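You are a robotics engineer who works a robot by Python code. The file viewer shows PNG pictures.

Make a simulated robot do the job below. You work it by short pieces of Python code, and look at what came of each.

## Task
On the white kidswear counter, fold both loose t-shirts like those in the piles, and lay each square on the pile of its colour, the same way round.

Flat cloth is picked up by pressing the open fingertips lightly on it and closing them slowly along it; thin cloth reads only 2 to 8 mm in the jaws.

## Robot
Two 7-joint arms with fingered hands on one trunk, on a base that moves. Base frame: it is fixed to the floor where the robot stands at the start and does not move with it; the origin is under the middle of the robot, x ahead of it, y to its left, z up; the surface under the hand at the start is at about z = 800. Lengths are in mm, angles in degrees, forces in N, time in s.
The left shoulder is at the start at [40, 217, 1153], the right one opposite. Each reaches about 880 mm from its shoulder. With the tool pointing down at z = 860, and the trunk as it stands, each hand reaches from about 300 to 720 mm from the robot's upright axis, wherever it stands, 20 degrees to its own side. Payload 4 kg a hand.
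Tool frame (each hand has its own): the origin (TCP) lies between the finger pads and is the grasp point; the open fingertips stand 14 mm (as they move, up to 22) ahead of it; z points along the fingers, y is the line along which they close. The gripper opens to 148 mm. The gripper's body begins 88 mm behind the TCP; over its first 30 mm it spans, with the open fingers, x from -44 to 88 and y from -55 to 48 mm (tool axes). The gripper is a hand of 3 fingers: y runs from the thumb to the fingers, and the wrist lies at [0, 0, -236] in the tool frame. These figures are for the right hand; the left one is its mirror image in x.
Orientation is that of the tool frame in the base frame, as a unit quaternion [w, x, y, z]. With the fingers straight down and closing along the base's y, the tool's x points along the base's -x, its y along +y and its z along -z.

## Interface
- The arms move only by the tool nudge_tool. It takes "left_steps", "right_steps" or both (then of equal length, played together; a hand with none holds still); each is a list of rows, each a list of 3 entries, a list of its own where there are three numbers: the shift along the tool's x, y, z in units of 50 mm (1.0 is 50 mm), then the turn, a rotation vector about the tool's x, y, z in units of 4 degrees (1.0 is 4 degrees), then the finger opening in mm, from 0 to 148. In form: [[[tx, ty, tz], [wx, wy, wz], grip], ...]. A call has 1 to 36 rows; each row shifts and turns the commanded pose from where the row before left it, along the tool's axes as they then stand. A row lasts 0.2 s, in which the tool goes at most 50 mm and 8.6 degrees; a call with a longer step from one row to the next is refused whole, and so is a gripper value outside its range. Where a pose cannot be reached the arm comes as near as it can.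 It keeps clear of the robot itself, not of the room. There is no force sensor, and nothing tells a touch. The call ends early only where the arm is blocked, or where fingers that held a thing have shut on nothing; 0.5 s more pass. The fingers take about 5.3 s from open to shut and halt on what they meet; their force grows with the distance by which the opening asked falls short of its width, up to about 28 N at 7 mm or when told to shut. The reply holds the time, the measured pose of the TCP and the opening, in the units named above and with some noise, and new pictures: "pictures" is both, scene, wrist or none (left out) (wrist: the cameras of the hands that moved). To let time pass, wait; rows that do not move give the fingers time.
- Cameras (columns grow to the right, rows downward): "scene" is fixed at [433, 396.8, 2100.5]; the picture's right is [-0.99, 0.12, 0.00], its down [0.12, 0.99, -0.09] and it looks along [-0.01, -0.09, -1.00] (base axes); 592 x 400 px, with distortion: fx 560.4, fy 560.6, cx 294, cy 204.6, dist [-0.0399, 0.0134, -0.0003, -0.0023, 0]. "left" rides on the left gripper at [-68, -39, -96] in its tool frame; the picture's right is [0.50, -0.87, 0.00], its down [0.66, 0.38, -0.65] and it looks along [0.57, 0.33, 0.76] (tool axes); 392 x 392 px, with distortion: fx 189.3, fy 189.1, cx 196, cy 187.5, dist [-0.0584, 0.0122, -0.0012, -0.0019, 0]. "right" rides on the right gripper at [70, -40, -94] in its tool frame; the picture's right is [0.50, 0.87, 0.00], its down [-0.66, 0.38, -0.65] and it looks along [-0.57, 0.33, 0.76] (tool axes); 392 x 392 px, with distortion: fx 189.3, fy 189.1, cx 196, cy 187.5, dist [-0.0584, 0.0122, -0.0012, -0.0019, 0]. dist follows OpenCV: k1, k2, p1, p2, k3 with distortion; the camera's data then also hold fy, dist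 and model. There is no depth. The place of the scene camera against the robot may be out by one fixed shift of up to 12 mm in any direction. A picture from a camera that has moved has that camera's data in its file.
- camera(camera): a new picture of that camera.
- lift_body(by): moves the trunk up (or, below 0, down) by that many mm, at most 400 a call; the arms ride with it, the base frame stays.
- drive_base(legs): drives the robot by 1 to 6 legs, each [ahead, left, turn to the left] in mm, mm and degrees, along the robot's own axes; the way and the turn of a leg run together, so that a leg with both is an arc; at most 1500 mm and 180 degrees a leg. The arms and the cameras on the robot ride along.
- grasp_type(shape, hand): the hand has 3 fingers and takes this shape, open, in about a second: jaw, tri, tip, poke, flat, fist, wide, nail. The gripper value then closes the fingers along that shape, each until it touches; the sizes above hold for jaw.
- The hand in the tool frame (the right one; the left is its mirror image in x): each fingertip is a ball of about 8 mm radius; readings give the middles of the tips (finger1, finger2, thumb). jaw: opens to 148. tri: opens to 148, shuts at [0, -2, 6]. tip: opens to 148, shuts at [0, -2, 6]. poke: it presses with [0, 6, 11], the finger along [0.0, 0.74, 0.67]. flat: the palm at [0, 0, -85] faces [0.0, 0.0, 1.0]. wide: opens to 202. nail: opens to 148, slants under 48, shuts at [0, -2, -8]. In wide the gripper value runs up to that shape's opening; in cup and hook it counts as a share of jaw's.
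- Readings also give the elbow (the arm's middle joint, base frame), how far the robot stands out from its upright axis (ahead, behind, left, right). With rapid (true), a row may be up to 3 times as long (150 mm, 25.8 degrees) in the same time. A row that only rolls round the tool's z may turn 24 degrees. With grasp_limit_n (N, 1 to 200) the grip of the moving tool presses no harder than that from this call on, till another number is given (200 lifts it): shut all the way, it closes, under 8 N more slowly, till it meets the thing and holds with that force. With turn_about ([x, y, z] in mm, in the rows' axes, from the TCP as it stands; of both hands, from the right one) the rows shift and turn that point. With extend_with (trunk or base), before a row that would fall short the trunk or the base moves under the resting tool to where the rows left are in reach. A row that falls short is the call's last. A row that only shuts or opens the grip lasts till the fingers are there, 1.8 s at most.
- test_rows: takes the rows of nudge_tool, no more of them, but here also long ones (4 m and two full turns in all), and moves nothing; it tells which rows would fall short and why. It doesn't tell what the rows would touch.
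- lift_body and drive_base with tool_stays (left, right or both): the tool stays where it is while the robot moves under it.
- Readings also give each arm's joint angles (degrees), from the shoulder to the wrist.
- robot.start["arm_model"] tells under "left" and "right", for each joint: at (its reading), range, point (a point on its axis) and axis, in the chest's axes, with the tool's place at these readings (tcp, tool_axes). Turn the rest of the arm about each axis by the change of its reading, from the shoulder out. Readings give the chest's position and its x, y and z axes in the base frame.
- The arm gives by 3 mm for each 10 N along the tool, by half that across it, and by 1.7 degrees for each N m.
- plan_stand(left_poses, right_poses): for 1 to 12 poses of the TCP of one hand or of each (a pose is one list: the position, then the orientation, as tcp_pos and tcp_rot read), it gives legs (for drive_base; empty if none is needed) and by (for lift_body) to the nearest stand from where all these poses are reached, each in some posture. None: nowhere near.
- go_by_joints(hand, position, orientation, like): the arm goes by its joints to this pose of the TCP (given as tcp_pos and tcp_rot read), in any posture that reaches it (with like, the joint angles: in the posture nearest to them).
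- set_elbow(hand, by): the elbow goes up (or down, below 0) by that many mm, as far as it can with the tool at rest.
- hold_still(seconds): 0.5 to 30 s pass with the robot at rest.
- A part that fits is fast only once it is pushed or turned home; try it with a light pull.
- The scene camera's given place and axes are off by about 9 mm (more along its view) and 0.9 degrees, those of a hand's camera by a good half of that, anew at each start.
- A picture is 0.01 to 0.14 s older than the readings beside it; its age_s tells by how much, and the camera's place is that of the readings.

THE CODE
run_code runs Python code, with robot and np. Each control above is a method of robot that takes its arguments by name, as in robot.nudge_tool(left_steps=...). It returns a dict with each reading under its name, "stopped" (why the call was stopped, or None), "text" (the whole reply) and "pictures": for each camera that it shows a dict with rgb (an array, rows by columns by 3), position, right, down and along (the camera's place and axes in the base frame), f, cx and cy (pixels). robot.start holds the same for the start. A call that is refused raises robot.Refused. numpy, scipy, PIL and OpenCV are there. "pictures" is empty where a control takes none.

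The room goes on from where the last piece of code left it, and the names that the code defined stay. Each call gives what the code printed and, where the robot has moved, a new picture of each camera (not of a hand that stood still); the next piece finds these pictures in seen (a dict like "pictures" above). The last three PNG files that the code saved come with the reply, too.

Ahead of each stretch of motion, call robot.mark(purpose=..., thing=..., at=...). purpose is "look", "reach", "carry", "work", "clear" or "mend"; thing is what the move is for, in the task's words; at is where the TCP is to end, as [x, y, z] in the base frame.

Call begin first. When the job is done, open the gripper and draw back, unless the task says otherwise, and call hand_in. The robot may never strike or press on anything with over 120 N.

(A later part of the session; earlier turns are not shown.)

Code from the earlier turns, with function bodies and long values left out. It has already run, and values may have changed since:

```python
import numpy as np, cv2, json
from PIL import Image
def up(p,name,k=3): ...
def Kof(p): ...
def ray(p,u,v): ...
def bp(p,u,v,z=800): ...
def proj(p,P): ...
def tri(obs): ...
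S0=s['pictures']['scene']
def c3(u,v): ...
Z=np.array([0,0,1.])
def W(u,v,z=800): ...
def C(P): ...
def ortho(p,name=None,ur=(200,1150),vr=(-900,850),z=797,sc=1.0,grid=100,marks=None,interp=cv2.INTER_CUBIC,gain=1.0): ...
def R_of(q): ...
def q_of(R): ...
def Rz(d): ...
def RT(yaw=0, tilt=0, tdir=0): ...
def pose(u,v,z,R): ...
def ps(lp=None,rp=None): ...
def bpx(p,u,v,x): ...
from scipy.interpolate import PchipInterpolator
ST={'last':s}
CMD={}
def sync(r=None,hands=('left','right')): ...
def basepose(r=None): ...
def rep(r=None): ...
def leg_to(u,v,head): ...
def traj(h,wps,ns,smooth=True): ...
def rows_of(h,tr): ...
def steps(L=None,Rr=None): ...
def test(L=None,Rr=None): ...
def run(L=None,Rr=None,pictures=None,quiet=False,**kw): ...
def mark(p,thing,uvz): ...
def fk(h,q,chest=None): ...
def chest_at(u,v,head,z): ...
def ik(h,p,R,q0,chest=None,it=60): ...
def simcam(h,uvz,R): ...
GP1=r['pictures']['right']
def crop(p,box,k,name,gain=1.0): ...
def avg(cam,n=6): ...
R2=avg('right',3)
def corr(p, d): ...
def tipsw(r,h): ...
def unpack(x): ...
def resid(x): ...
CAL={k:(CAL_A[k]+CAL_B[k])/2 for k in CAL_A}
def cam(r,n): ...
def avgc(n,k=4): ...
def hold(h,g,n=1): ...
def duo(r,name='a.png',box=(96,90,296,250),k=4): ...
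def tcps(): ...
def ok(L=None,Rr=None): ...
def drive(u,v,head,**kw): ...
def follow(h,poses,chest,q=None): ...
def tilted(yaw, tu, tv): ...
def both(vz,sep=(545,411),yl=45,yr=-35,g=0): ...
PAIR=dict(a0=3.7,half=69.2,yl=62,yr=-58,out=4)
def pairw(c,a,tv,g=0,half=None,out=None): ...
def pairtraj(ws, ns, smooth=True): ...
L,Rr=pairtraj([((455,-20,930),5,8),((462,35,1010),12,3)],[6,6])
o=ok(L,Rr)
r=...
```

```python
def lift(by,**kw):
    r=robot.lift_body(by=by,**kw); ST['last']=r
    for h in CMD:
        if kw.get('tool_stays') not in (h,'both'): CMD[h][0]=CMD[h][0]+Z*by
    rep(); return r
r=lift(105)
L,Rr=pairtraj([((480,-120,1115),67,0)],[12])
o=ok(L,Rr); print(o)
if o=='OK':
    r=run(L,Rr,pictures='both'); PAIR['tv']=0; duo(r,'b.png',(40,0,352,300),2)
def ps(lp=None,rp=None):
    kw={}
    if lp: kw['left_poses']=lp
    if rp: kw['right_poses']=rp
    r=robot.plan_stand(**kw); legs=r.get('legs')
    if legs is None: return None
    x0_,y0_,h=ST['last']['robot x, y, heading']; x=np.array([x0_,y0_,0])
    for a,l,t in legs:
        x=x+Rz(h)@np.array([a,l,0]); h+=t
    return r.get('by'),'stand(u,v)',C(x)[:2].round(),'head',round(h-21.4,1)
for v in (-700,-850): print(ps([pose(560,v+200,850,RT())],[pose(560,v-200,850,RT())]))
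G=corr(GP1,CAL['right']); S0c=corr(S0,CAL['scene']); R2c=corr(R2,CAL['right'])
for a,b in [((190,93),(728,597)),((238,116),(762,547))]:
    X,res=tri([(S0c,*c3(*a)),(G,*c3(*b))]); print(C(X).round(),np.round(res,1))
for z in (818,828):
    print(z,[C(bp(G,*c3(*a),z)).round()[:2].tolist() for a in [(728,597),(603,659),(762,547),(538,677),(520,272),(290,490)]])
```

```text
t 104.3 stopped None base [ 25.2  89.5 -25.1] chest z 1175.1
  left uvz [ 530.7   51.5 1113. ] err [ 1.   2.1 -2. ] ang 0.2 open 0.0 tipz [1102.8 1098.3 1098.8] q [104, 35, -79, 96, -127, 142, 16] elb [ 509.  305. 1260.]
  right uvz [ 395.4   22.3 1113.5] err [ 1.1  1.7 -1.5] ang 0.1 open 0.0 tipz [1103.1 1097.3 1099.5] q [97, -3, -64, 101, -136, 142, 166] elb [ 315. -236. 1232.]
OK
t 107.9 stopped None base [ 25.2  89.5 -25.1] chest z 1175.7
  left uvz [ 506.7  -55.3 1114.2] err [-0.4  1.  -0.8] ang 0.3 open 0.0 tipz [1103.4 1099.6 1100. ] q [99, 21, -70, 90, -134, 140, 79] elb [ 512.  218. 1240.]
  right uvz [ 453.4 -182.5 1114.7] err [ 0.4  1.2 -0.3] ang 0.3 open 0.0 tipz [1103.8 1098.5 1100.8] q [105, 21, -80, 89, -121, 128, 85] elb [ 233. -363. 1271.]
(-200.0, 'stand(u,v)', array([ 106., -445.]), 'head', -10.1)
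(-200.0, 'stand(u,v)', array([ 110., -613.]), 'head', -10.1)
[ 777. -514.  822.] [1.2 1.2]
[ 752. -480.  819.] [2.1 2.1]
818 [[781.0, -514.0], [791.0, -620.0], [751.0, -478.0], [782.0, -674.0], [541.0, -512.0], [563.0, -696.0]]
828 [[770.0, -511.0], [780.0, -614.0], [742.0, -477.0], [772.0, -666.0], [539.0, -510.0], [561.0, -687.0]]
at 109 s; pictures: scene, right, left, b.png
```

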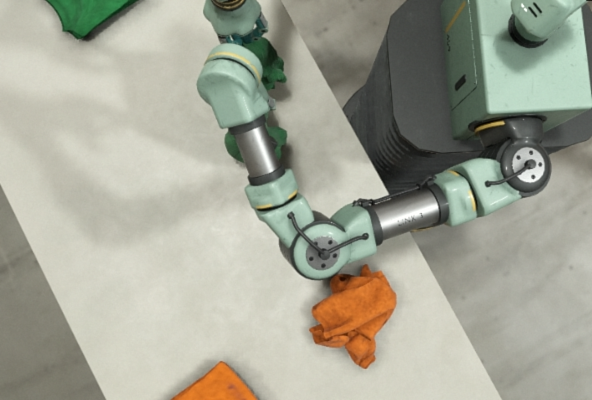

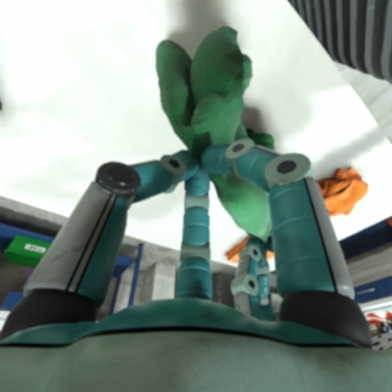

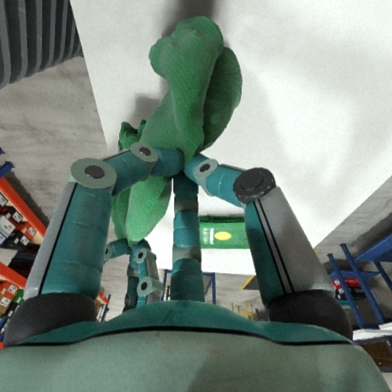

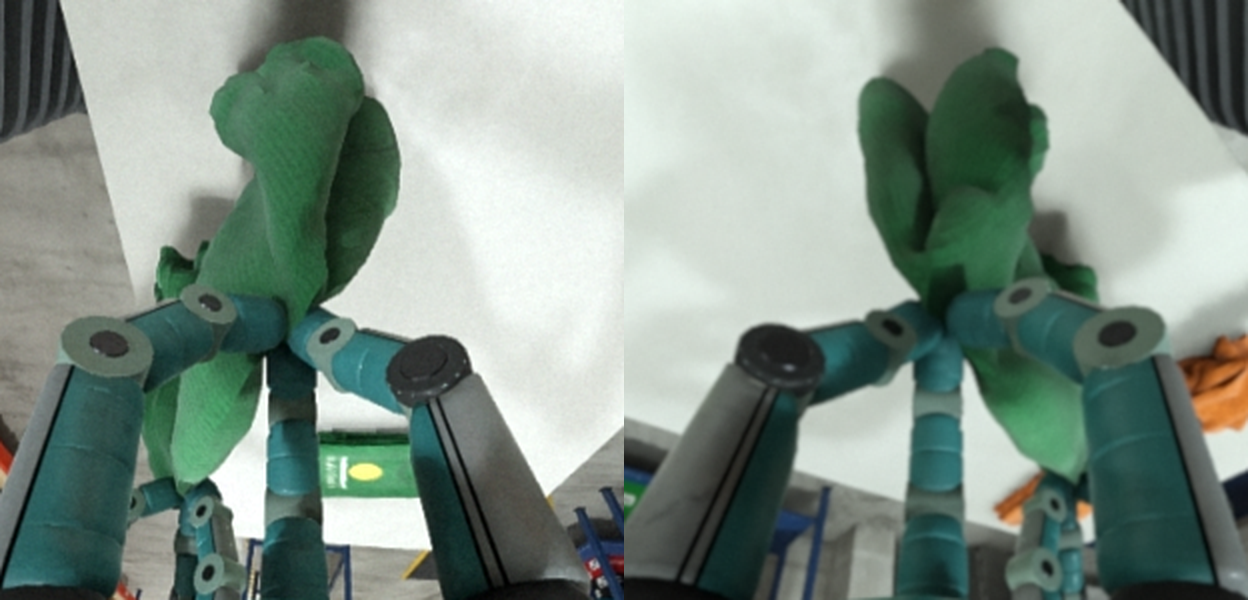

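```python
r=drive(30,-655,5.5)
LA=avgc('left',3); RA=avgc('right',3)
up(LA,'a.png',3); up(RA,'b.png',3)
```

```text
t 113.5 stopped None base [  31.8 -629.9    5.3] chest z 1175.7
  left uvz [ 518.8 -508.3 1114.4] err [0. 0. 0.] ang 0.0 open 0.0 tipz [1103.6 1099.8 1100.2] q [99, 21, -70, 90, -134, 140, 79] elb [ 386. -271. 1240.]
  right uvz [ 537.2 -644.2 1114.8] err [0. 0. 0.] ang 0.0 open 0.0 tipz [1103.9 1098.6 1100.9] q [105, 21, -80, 89, -121, 128, 85] elb [ 438. -913. 1271.]
at 115 s; pictures: scene, right, left, a.png, b.png
```

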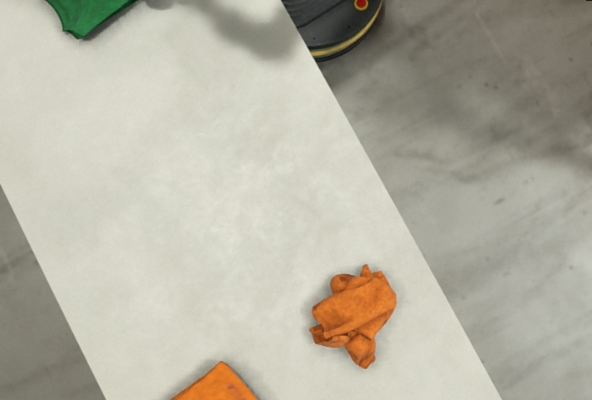

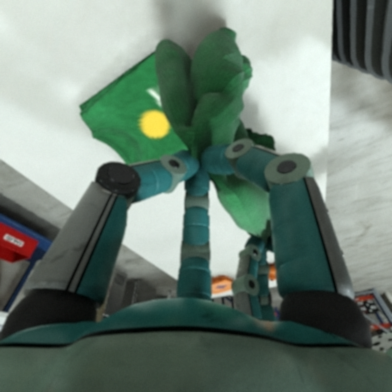

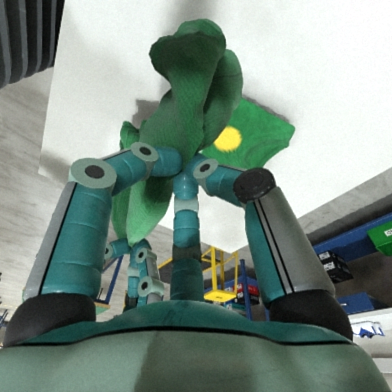

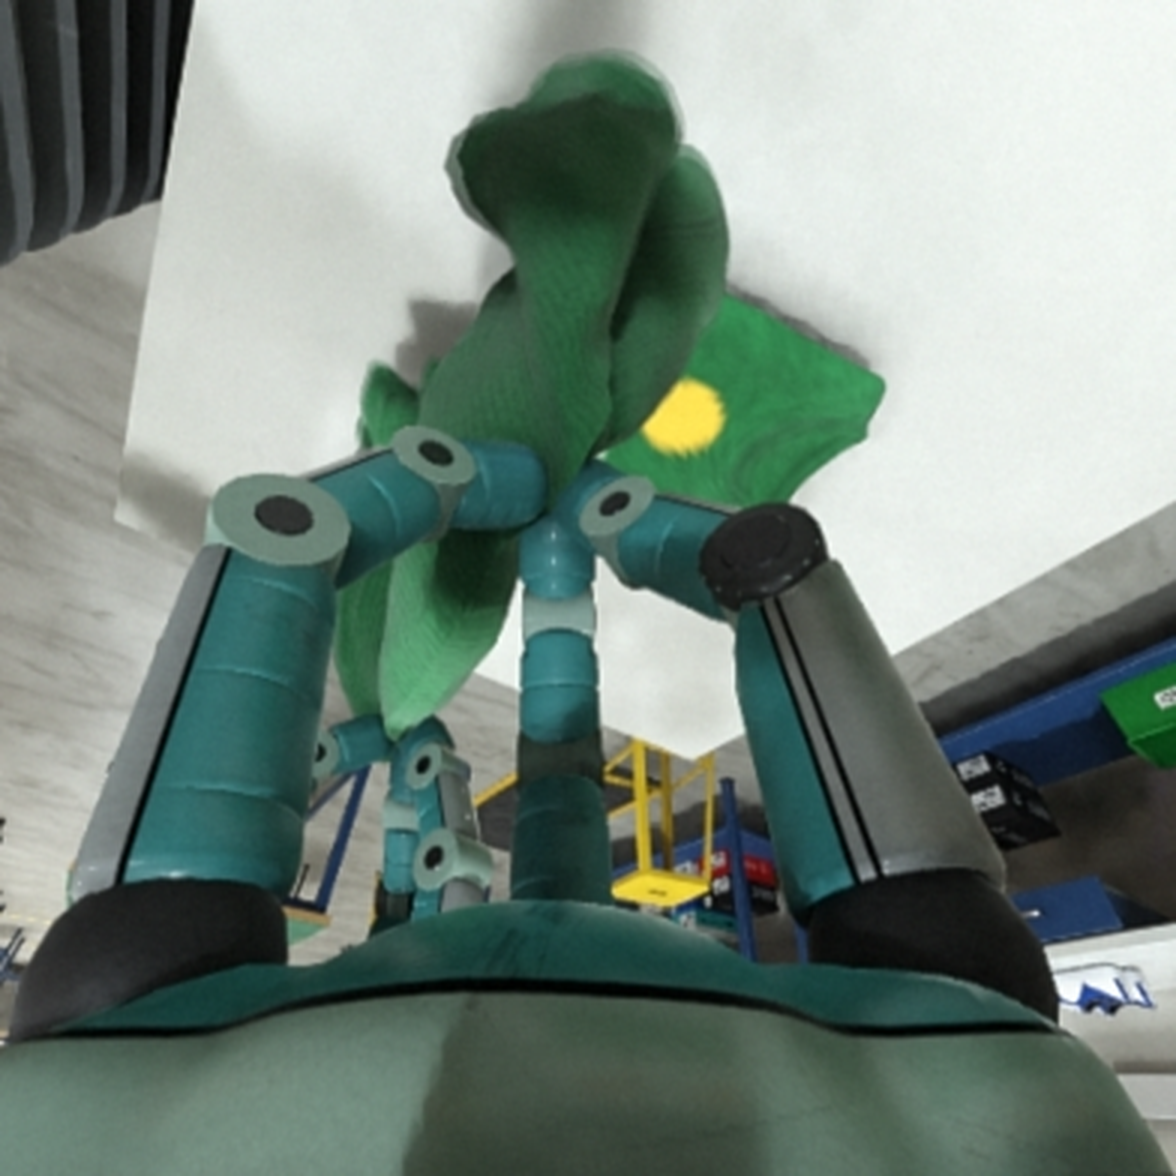

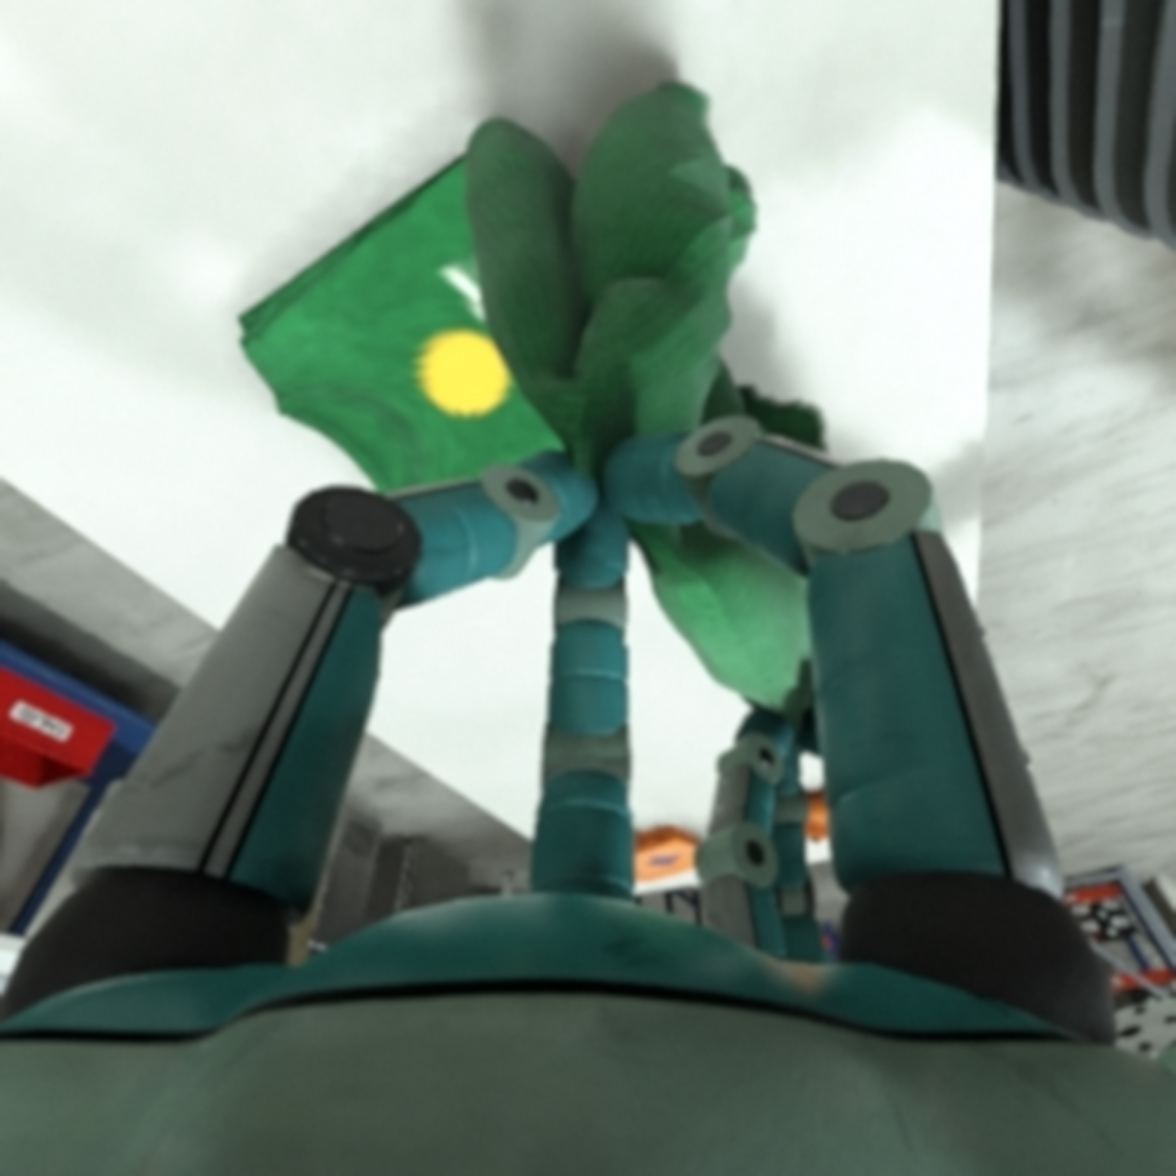

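```python
for n,o in {'sun':[(LA,682,416),(RA,465,372),(G,525,516)],'collarL':[(LA,866,437),(G,728,597),(S0c,190,93)],'collarR':[(RA,280,412),(G,603,659)],'shL':[(LA,885,385),(G,762,547),(S0c,238,116)],'shR':[(RA,243,343),(G,538,677)]}.items():
    X,res=tri([(p,*c3(u,v)) for p,u,v in o]); print(n,C(X).round(),np.round(res,1))
a=ortho(LA,None,ur=(480,850),vr=(-750,-430),z=822,sc=2.4,grid=50,marks=tcps()); b=ortho(RA,None,ur=(480,850),vr=(-750,-430),z=822,sc=2.4,grid=50,marks=tcps())
Image.fromarray(np.hstack([a,b])).save('a.png')
ortho(G,'b.png',ur=(480,850),vr=(-750,-430),z=822,sc=2.4,grid=50)
for z in (870,900,950):
    print(z,'L',[C(bp(LA,*c3(*a),z)).round()[:2].tolist() for a in [(450,160),(600,52),(680,130),(728,240),(378,365)]],'R',[C(bp(RA,*c3(*a),z)).round()[:2].tolist() for a in [(468,180),(500,120),(680,85),(755,210),(820,415)]])
```

```text
sun [ 650. -586.  824.] [1.1 1.2 1.5]
collarL [ 777. -514.  822.] [0.9 0.9 1.6]
collarR [ 793. -620.  818.] [1.9 1.9]
shL [ 752. -479.  819.] [0.7 2.  2.3]
shR [ 777. -670.  822.] [1. 1.]
870 L [[440.0, -529.0], [476.0, -451.0], [525.0, -452.0], [578.0, -474.0], [451.0, -655.0]] R [[576.0, -688.0], [549.0, -703.0], [467.0, -680.0], [448.0, -614.0], [437.0, -475.0]]
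900 L [[443.0, -521.0], [476.0, -451.0], [520.0, -451.0], [569.0, -471.0], [454.0, -636.0]] R [[569.0, -691.0], [545.0, -704.0], [470.0, -683.0], [453.0, -623.0], [443.0, -497.0]]
950 L [[449.0, -508.0], [476.0, -449.0], [513.0, -450.0], [554.0, -466.0], [458.0, -604.0]] R [[559.0, -696.0], [538.0, -707.0], [476.0, -689.0], [462.0, -639.0], [453.0, -534.0]]
at 115 s; pictures: a.png, b.png
```

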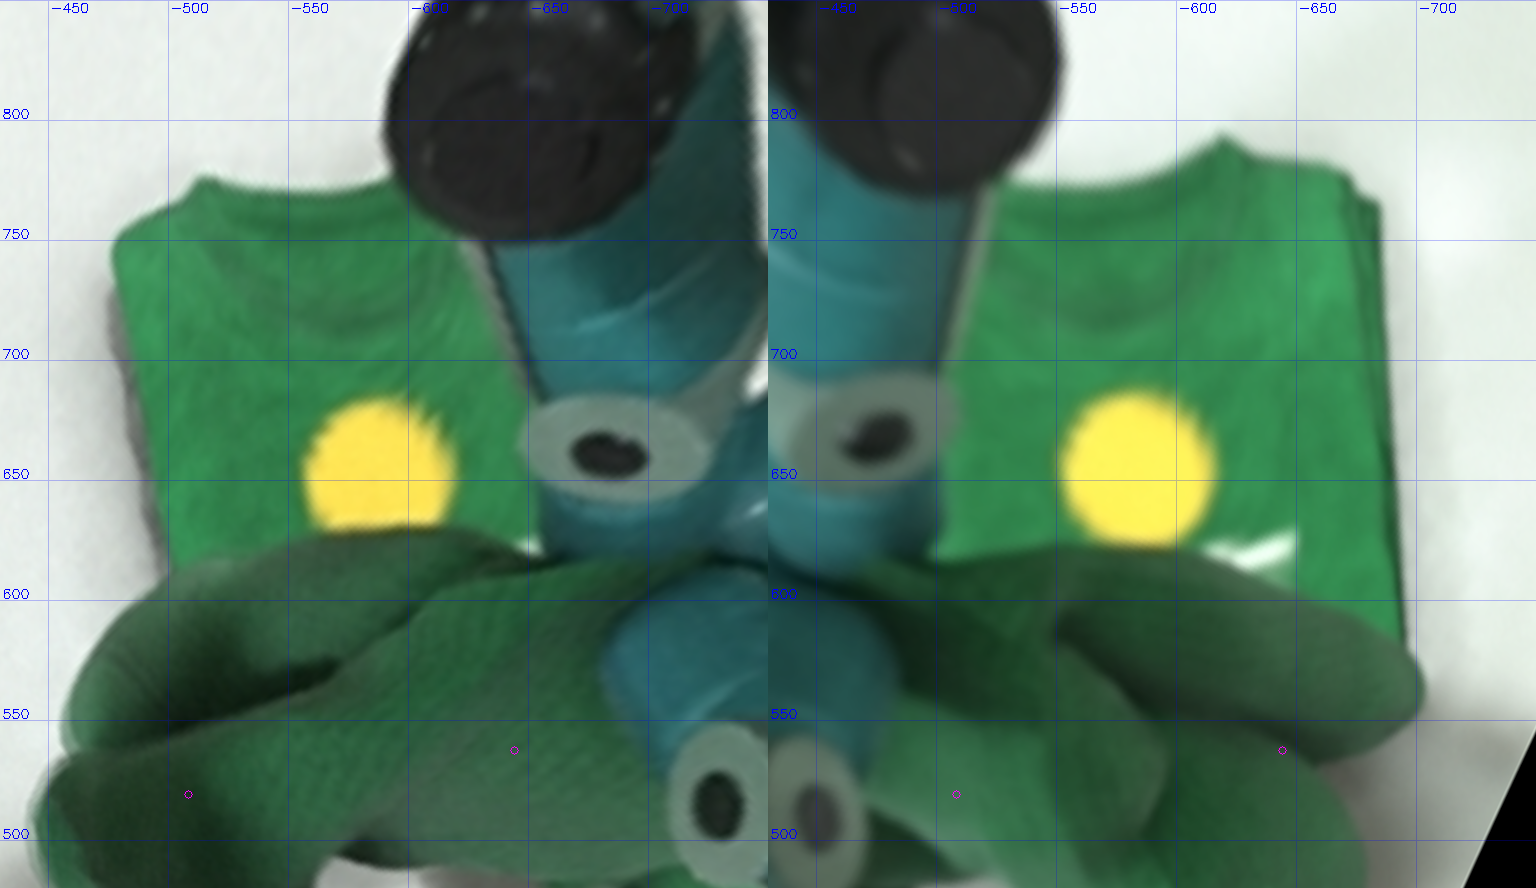

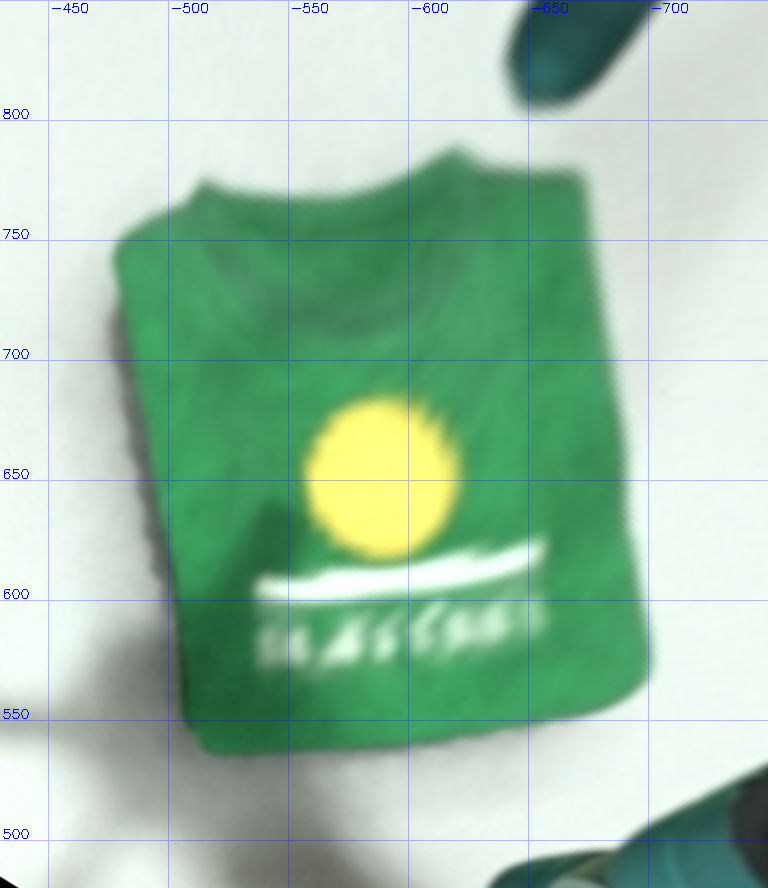

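```python
PA=8.0; P0=np.array([541,-602.]); PD=np.array([np.cos(np.radians(PA)),np.sin(np.radians(PA))])
def onp(s_,z,lat=0): p=P0+PD*s_+lat*np.array([-PD[1],PD[0]]); return (p[0],p[1],z)
ws=[(onp(150,1118),90+PA,-25),(onp(285,1100),90+PA,-45),(onp(280,1062),90+PA,-45),(onp(220,1048),90+PA,-42),(onp(150,1008),90+PA,-40),(onp(80,945),90+PA,-40),(onp(22,878),90+PA,-40),(onp(4,852),90+PA,-42)]
L,Rr=pairtraj(ws,[6,7,3,3,4,4,4,3]); _=test(L,Rr)
```

```text
left_steps 34 max step 30.0 max turn 4.8
right_steps 34 max step 30.4 max turn 4.5
left hand would fall short: row 33, 34 (row 33: joint 5, 7 at its end (1 is at the shoulder); short by 13.0 mm and 2.0 degrees; another posture of the arm reaches the last pose; with extend_with the robot looks for a place from which the rows are in reach)
right hand would fall short: row 32, 33, 34 (row 32: joint 5, 7 at its end (1 is at the shoulder); short by 9.0 mm and 1.0 degrees; another posture of the arm reaches the last pose; with extend_with the robot looks for a place from which the rows are in reach)
left fingertips at the last pose, as now bent (base frame): [[686.0, -305.0, 840.0], [701.0, -305.0, 848.0], [697.0, -296.0, 848.0]]
right fingertips at the last pose, as now bent (base frame): [[754.0, -425.0, 840.0], [764.0, -414.0, 846.0], [768.0, -422.0, 848.0]]
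at 115 s; pictures: scene
```

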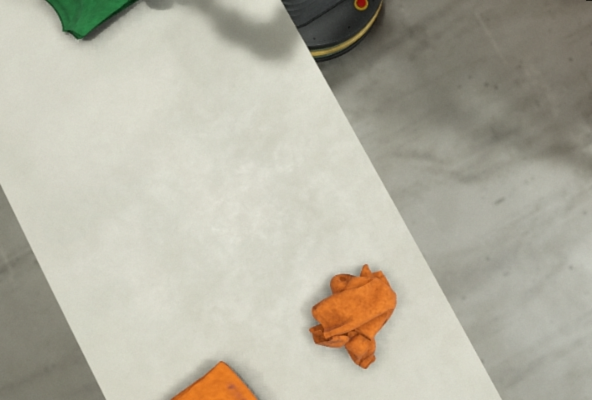

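```python
for tv in (-34,-28,-22):
    ws=[(onp(150,1118),90+PA,-25),(onp(285,1100),90+PA,-45),(onp(280,1062),90+PA,-45),(onp(220,1048),90+PA,-42),(onp(150,1008),90+PA,-38),(onp(80,945),90+PA,-34),(onp(22,878),90+PA,tv),(onp(0,846),90+PA,tv)]
    L,Rr=pairtraj(ws,[6,7,3,3,4,4,4,3]); print(tv,ok(L,Rr))
L,Rr=pairtraj([(onp(150,1118),90+PA,-25),(onp(262,1102),90+PA,-42),(onp(278,1082),90+PA,-44)],[6,6,3])
r=run(L,Rr,pictures='both'); PAIR['tv']=-44
LA=avgc('left',2); RA=avgc('right',2)
up(LA,'a.png',3); up(RA,'b.png',3)
```

```text
-34 OK
-28 OK
-22 OK
t 119.7 stopped None base [  31.9 -630.2    5.3] chest z 1175.8
  left uvz [ 807.8 -495.4 1081.7] err [ 1.2 -0.6 -0.3] ang 0.2 open 0.0 tipz [1061.7 1069.4 1070.9] q [94, 11, -80, 57, -145, 79, 88] elb [ 410. -337. 1204.]
  right uvz [ 827.  -633.4 1081.5] err [ 1.1 -1.6 -0.5] ang 0.2 open 0.0 tipz [1061.4 1067.8 1070.4] q [94, 11, -81, 55, -144, 78, 85] elb [ 457. -850. 1207.]
at 120 s; pictures: scene, right, left, a.png, b.png
```

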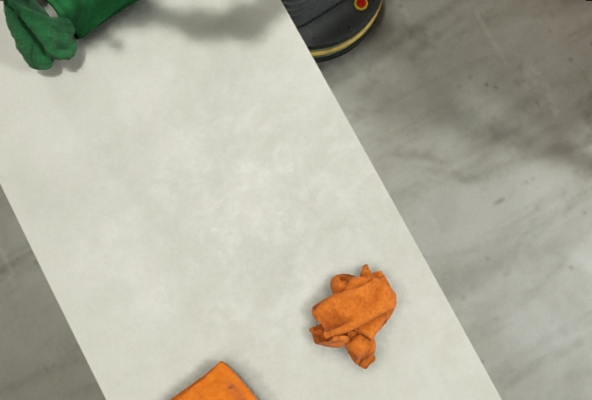

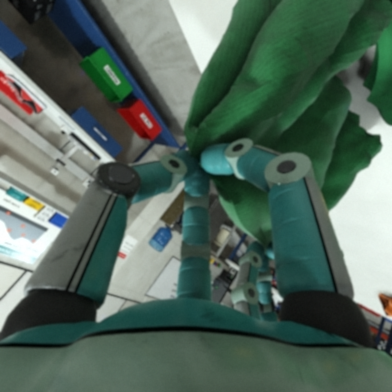

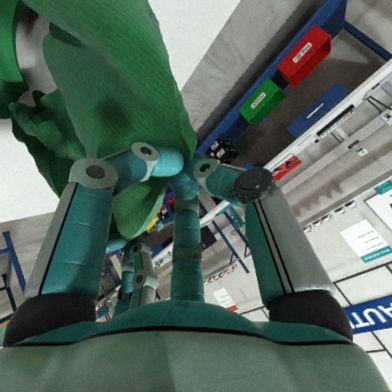

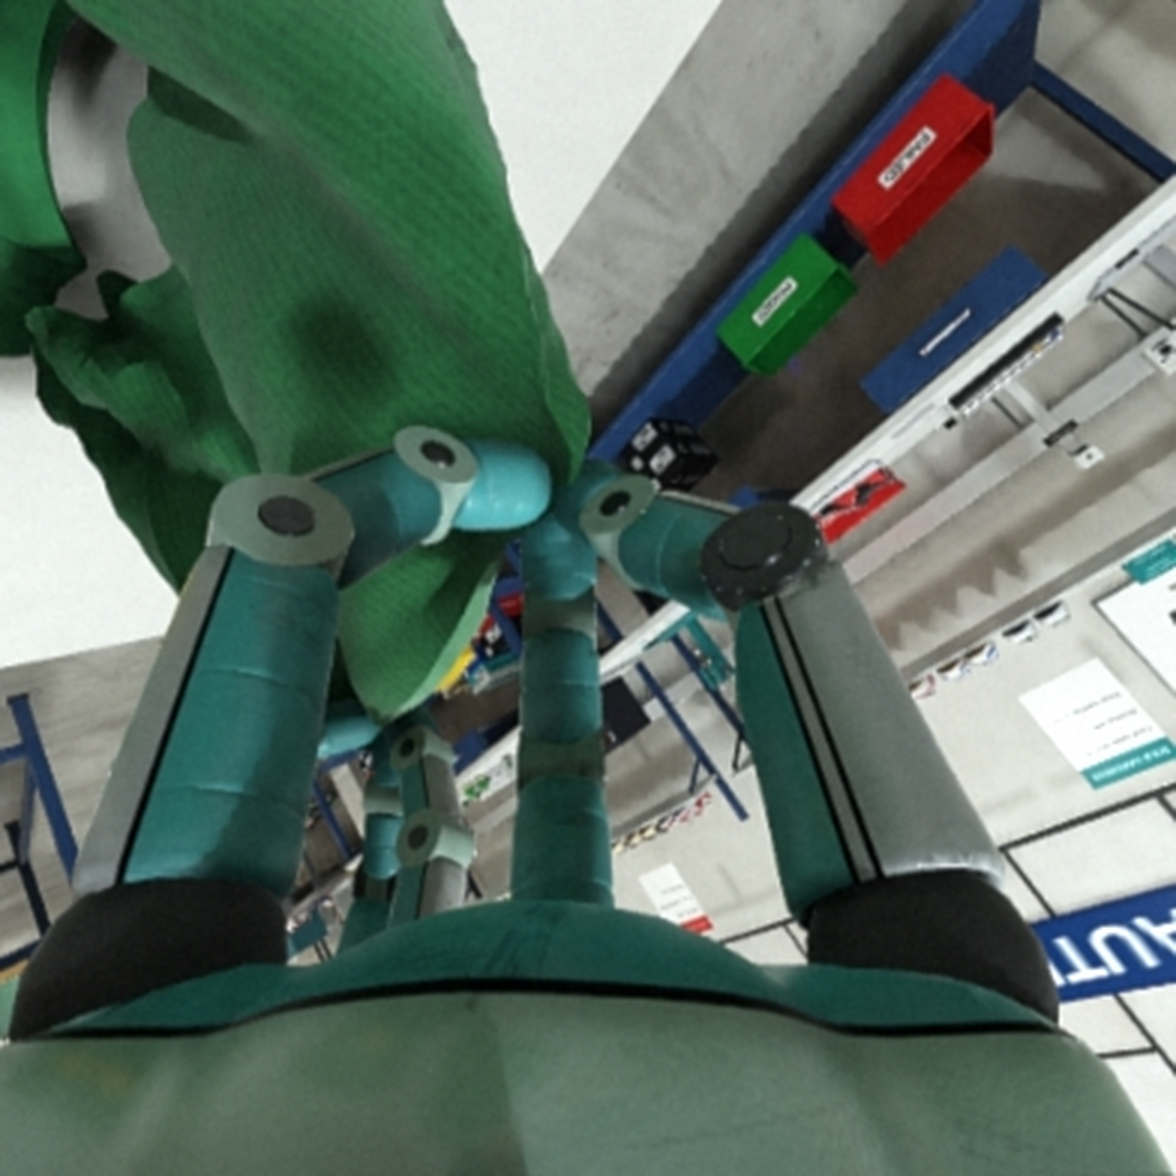

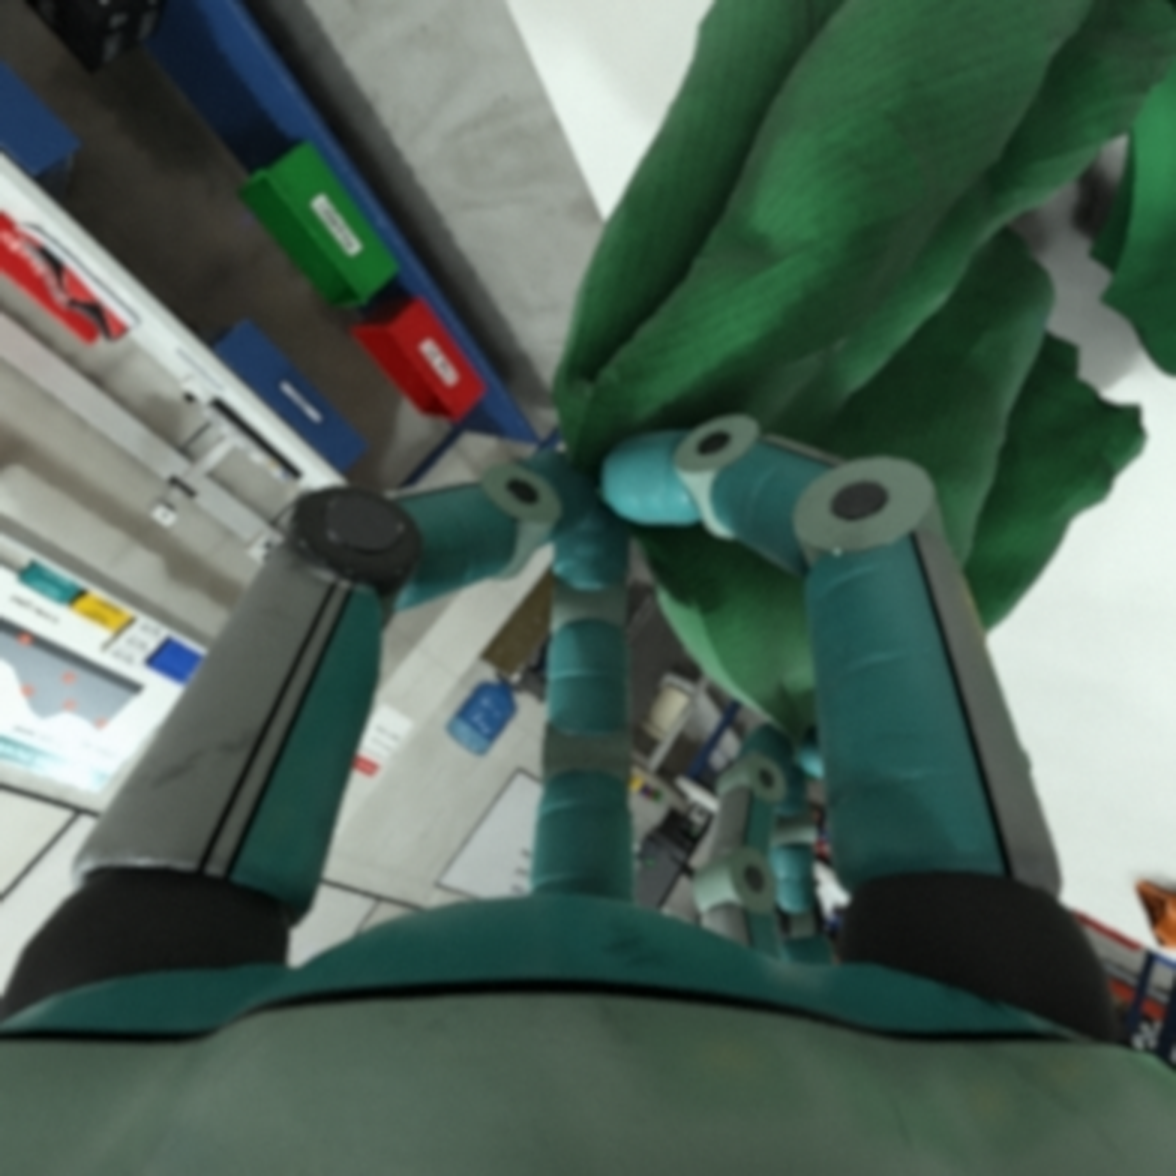

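```python
SA=avgc('scene',6); crop(SA,(0,0,140,90),10,'a.png',1.4)
a=ortho(LA,None,ur=(680,950),vr=(-750,-400),z=835,sc=2.4,grid=50,marks=tcps(),gain=1.4); b=ortho(RA,None,ur=(680,950),vr=(-750,-400),z=835,sc=2.4,grid=50,marks=tcps(),gain=1.4)
c=ortho(SA,None,ur=(680,950),vr=(-750,-400),z=835,sc=2.4,grid=50,marks=tcps(),gain=1.4)
Image.fromarray(np.vstack([np.hstack([a,b]),np.hstack([c,c*0])])).save('b.png'); print(C(LA['position']),C(RA['position']))
```

```text
[ 710.71638699 -433.96086306 1121.20480369] [ 743.78843269 -709.48100088 1119.98624419]
at 120 s; pictures: a.png, b.png
```

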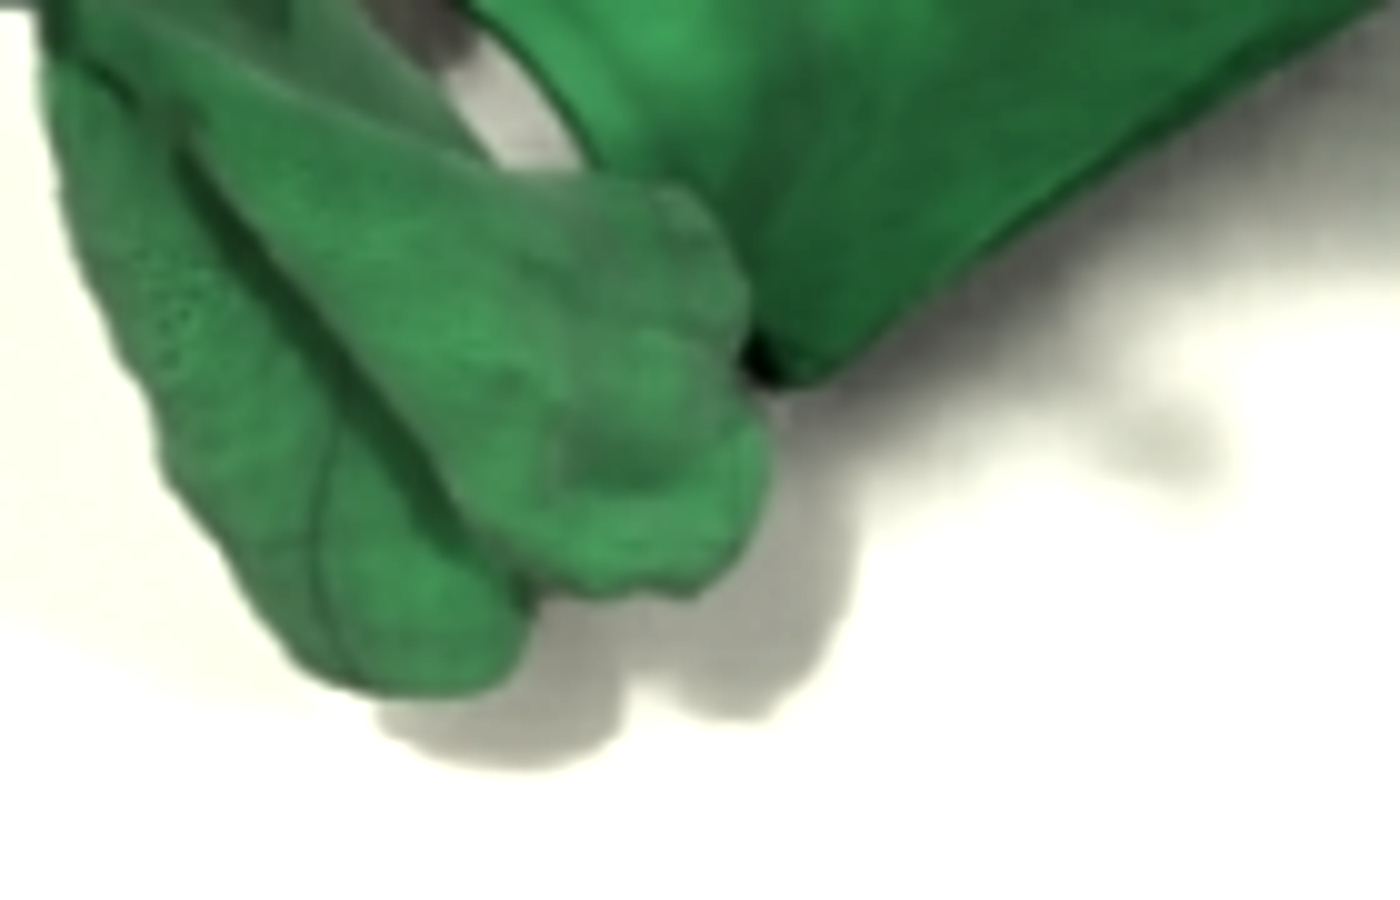

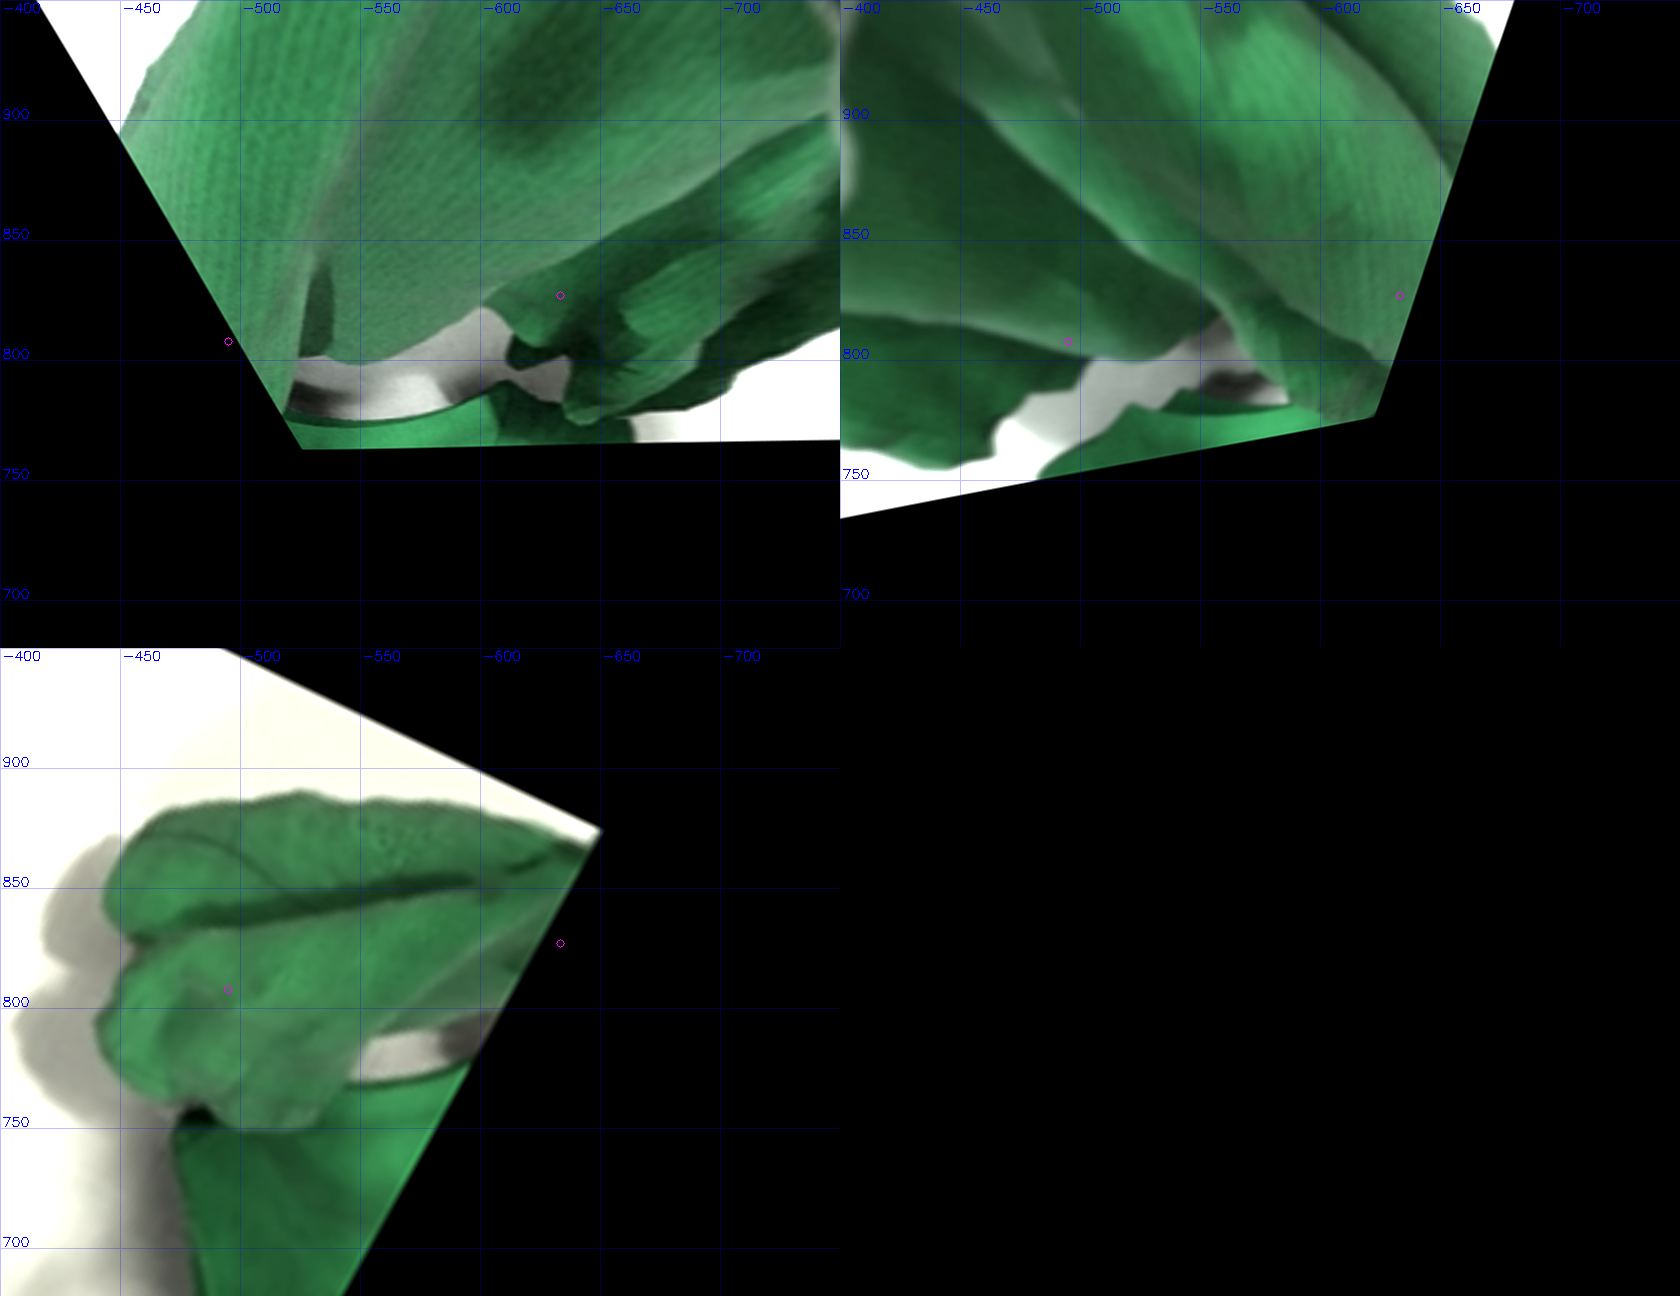

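```python
ws=[(onp(243,1063),90+PA,-42),(onp(200,1042),90+PA,-40),(onp(145,1002),90+PA,-38),(onp(80,940),90+PA,-35),(onp(22,877),90+PA,-34),(onp(0,850),90+PA,-34)]
L,Rr=pairtraj(ws,[3,3,4,4,4,3]); o=ok(L,Rr); print(o)
if o=='OK':
    r=run(L,Rr,pictures='both'); PAIR['tv']=-34
    LA=avgc('left',2); RA=avgc('right',2); SA=avgc('scene',6)
    crop(SA,(0,0,180,90),8,'a.png',1.4)
    up(LA,'b.png',3); up(RA,'c.png',3)
```

```text
OK
t 124.6 stopped None base [  31.9 -630.2    5.3] chest z 1176.6
  left uvz [ 531.6 -534.4  854.1] err [ 0.2 -0.9  4.1] ang 0.6 open 0.0 tipz [836.7 840.9 842.5] q [92, 20, -119, 119, -165, 85, 153] elb [ 394. -279. 1175.]
  right uvz [ 550.  -671.4  854.4] err [-0.6 -0.9  4.4] ang 0.2 open 0.0 tipz [836.9 839.8 842.4] q [94, 25, -122, 121, -164, 82, 150] elb [ 444. -942. 1184.]
at 127 s; pictures: scene, right, left, a.png, b.png, c.png
```

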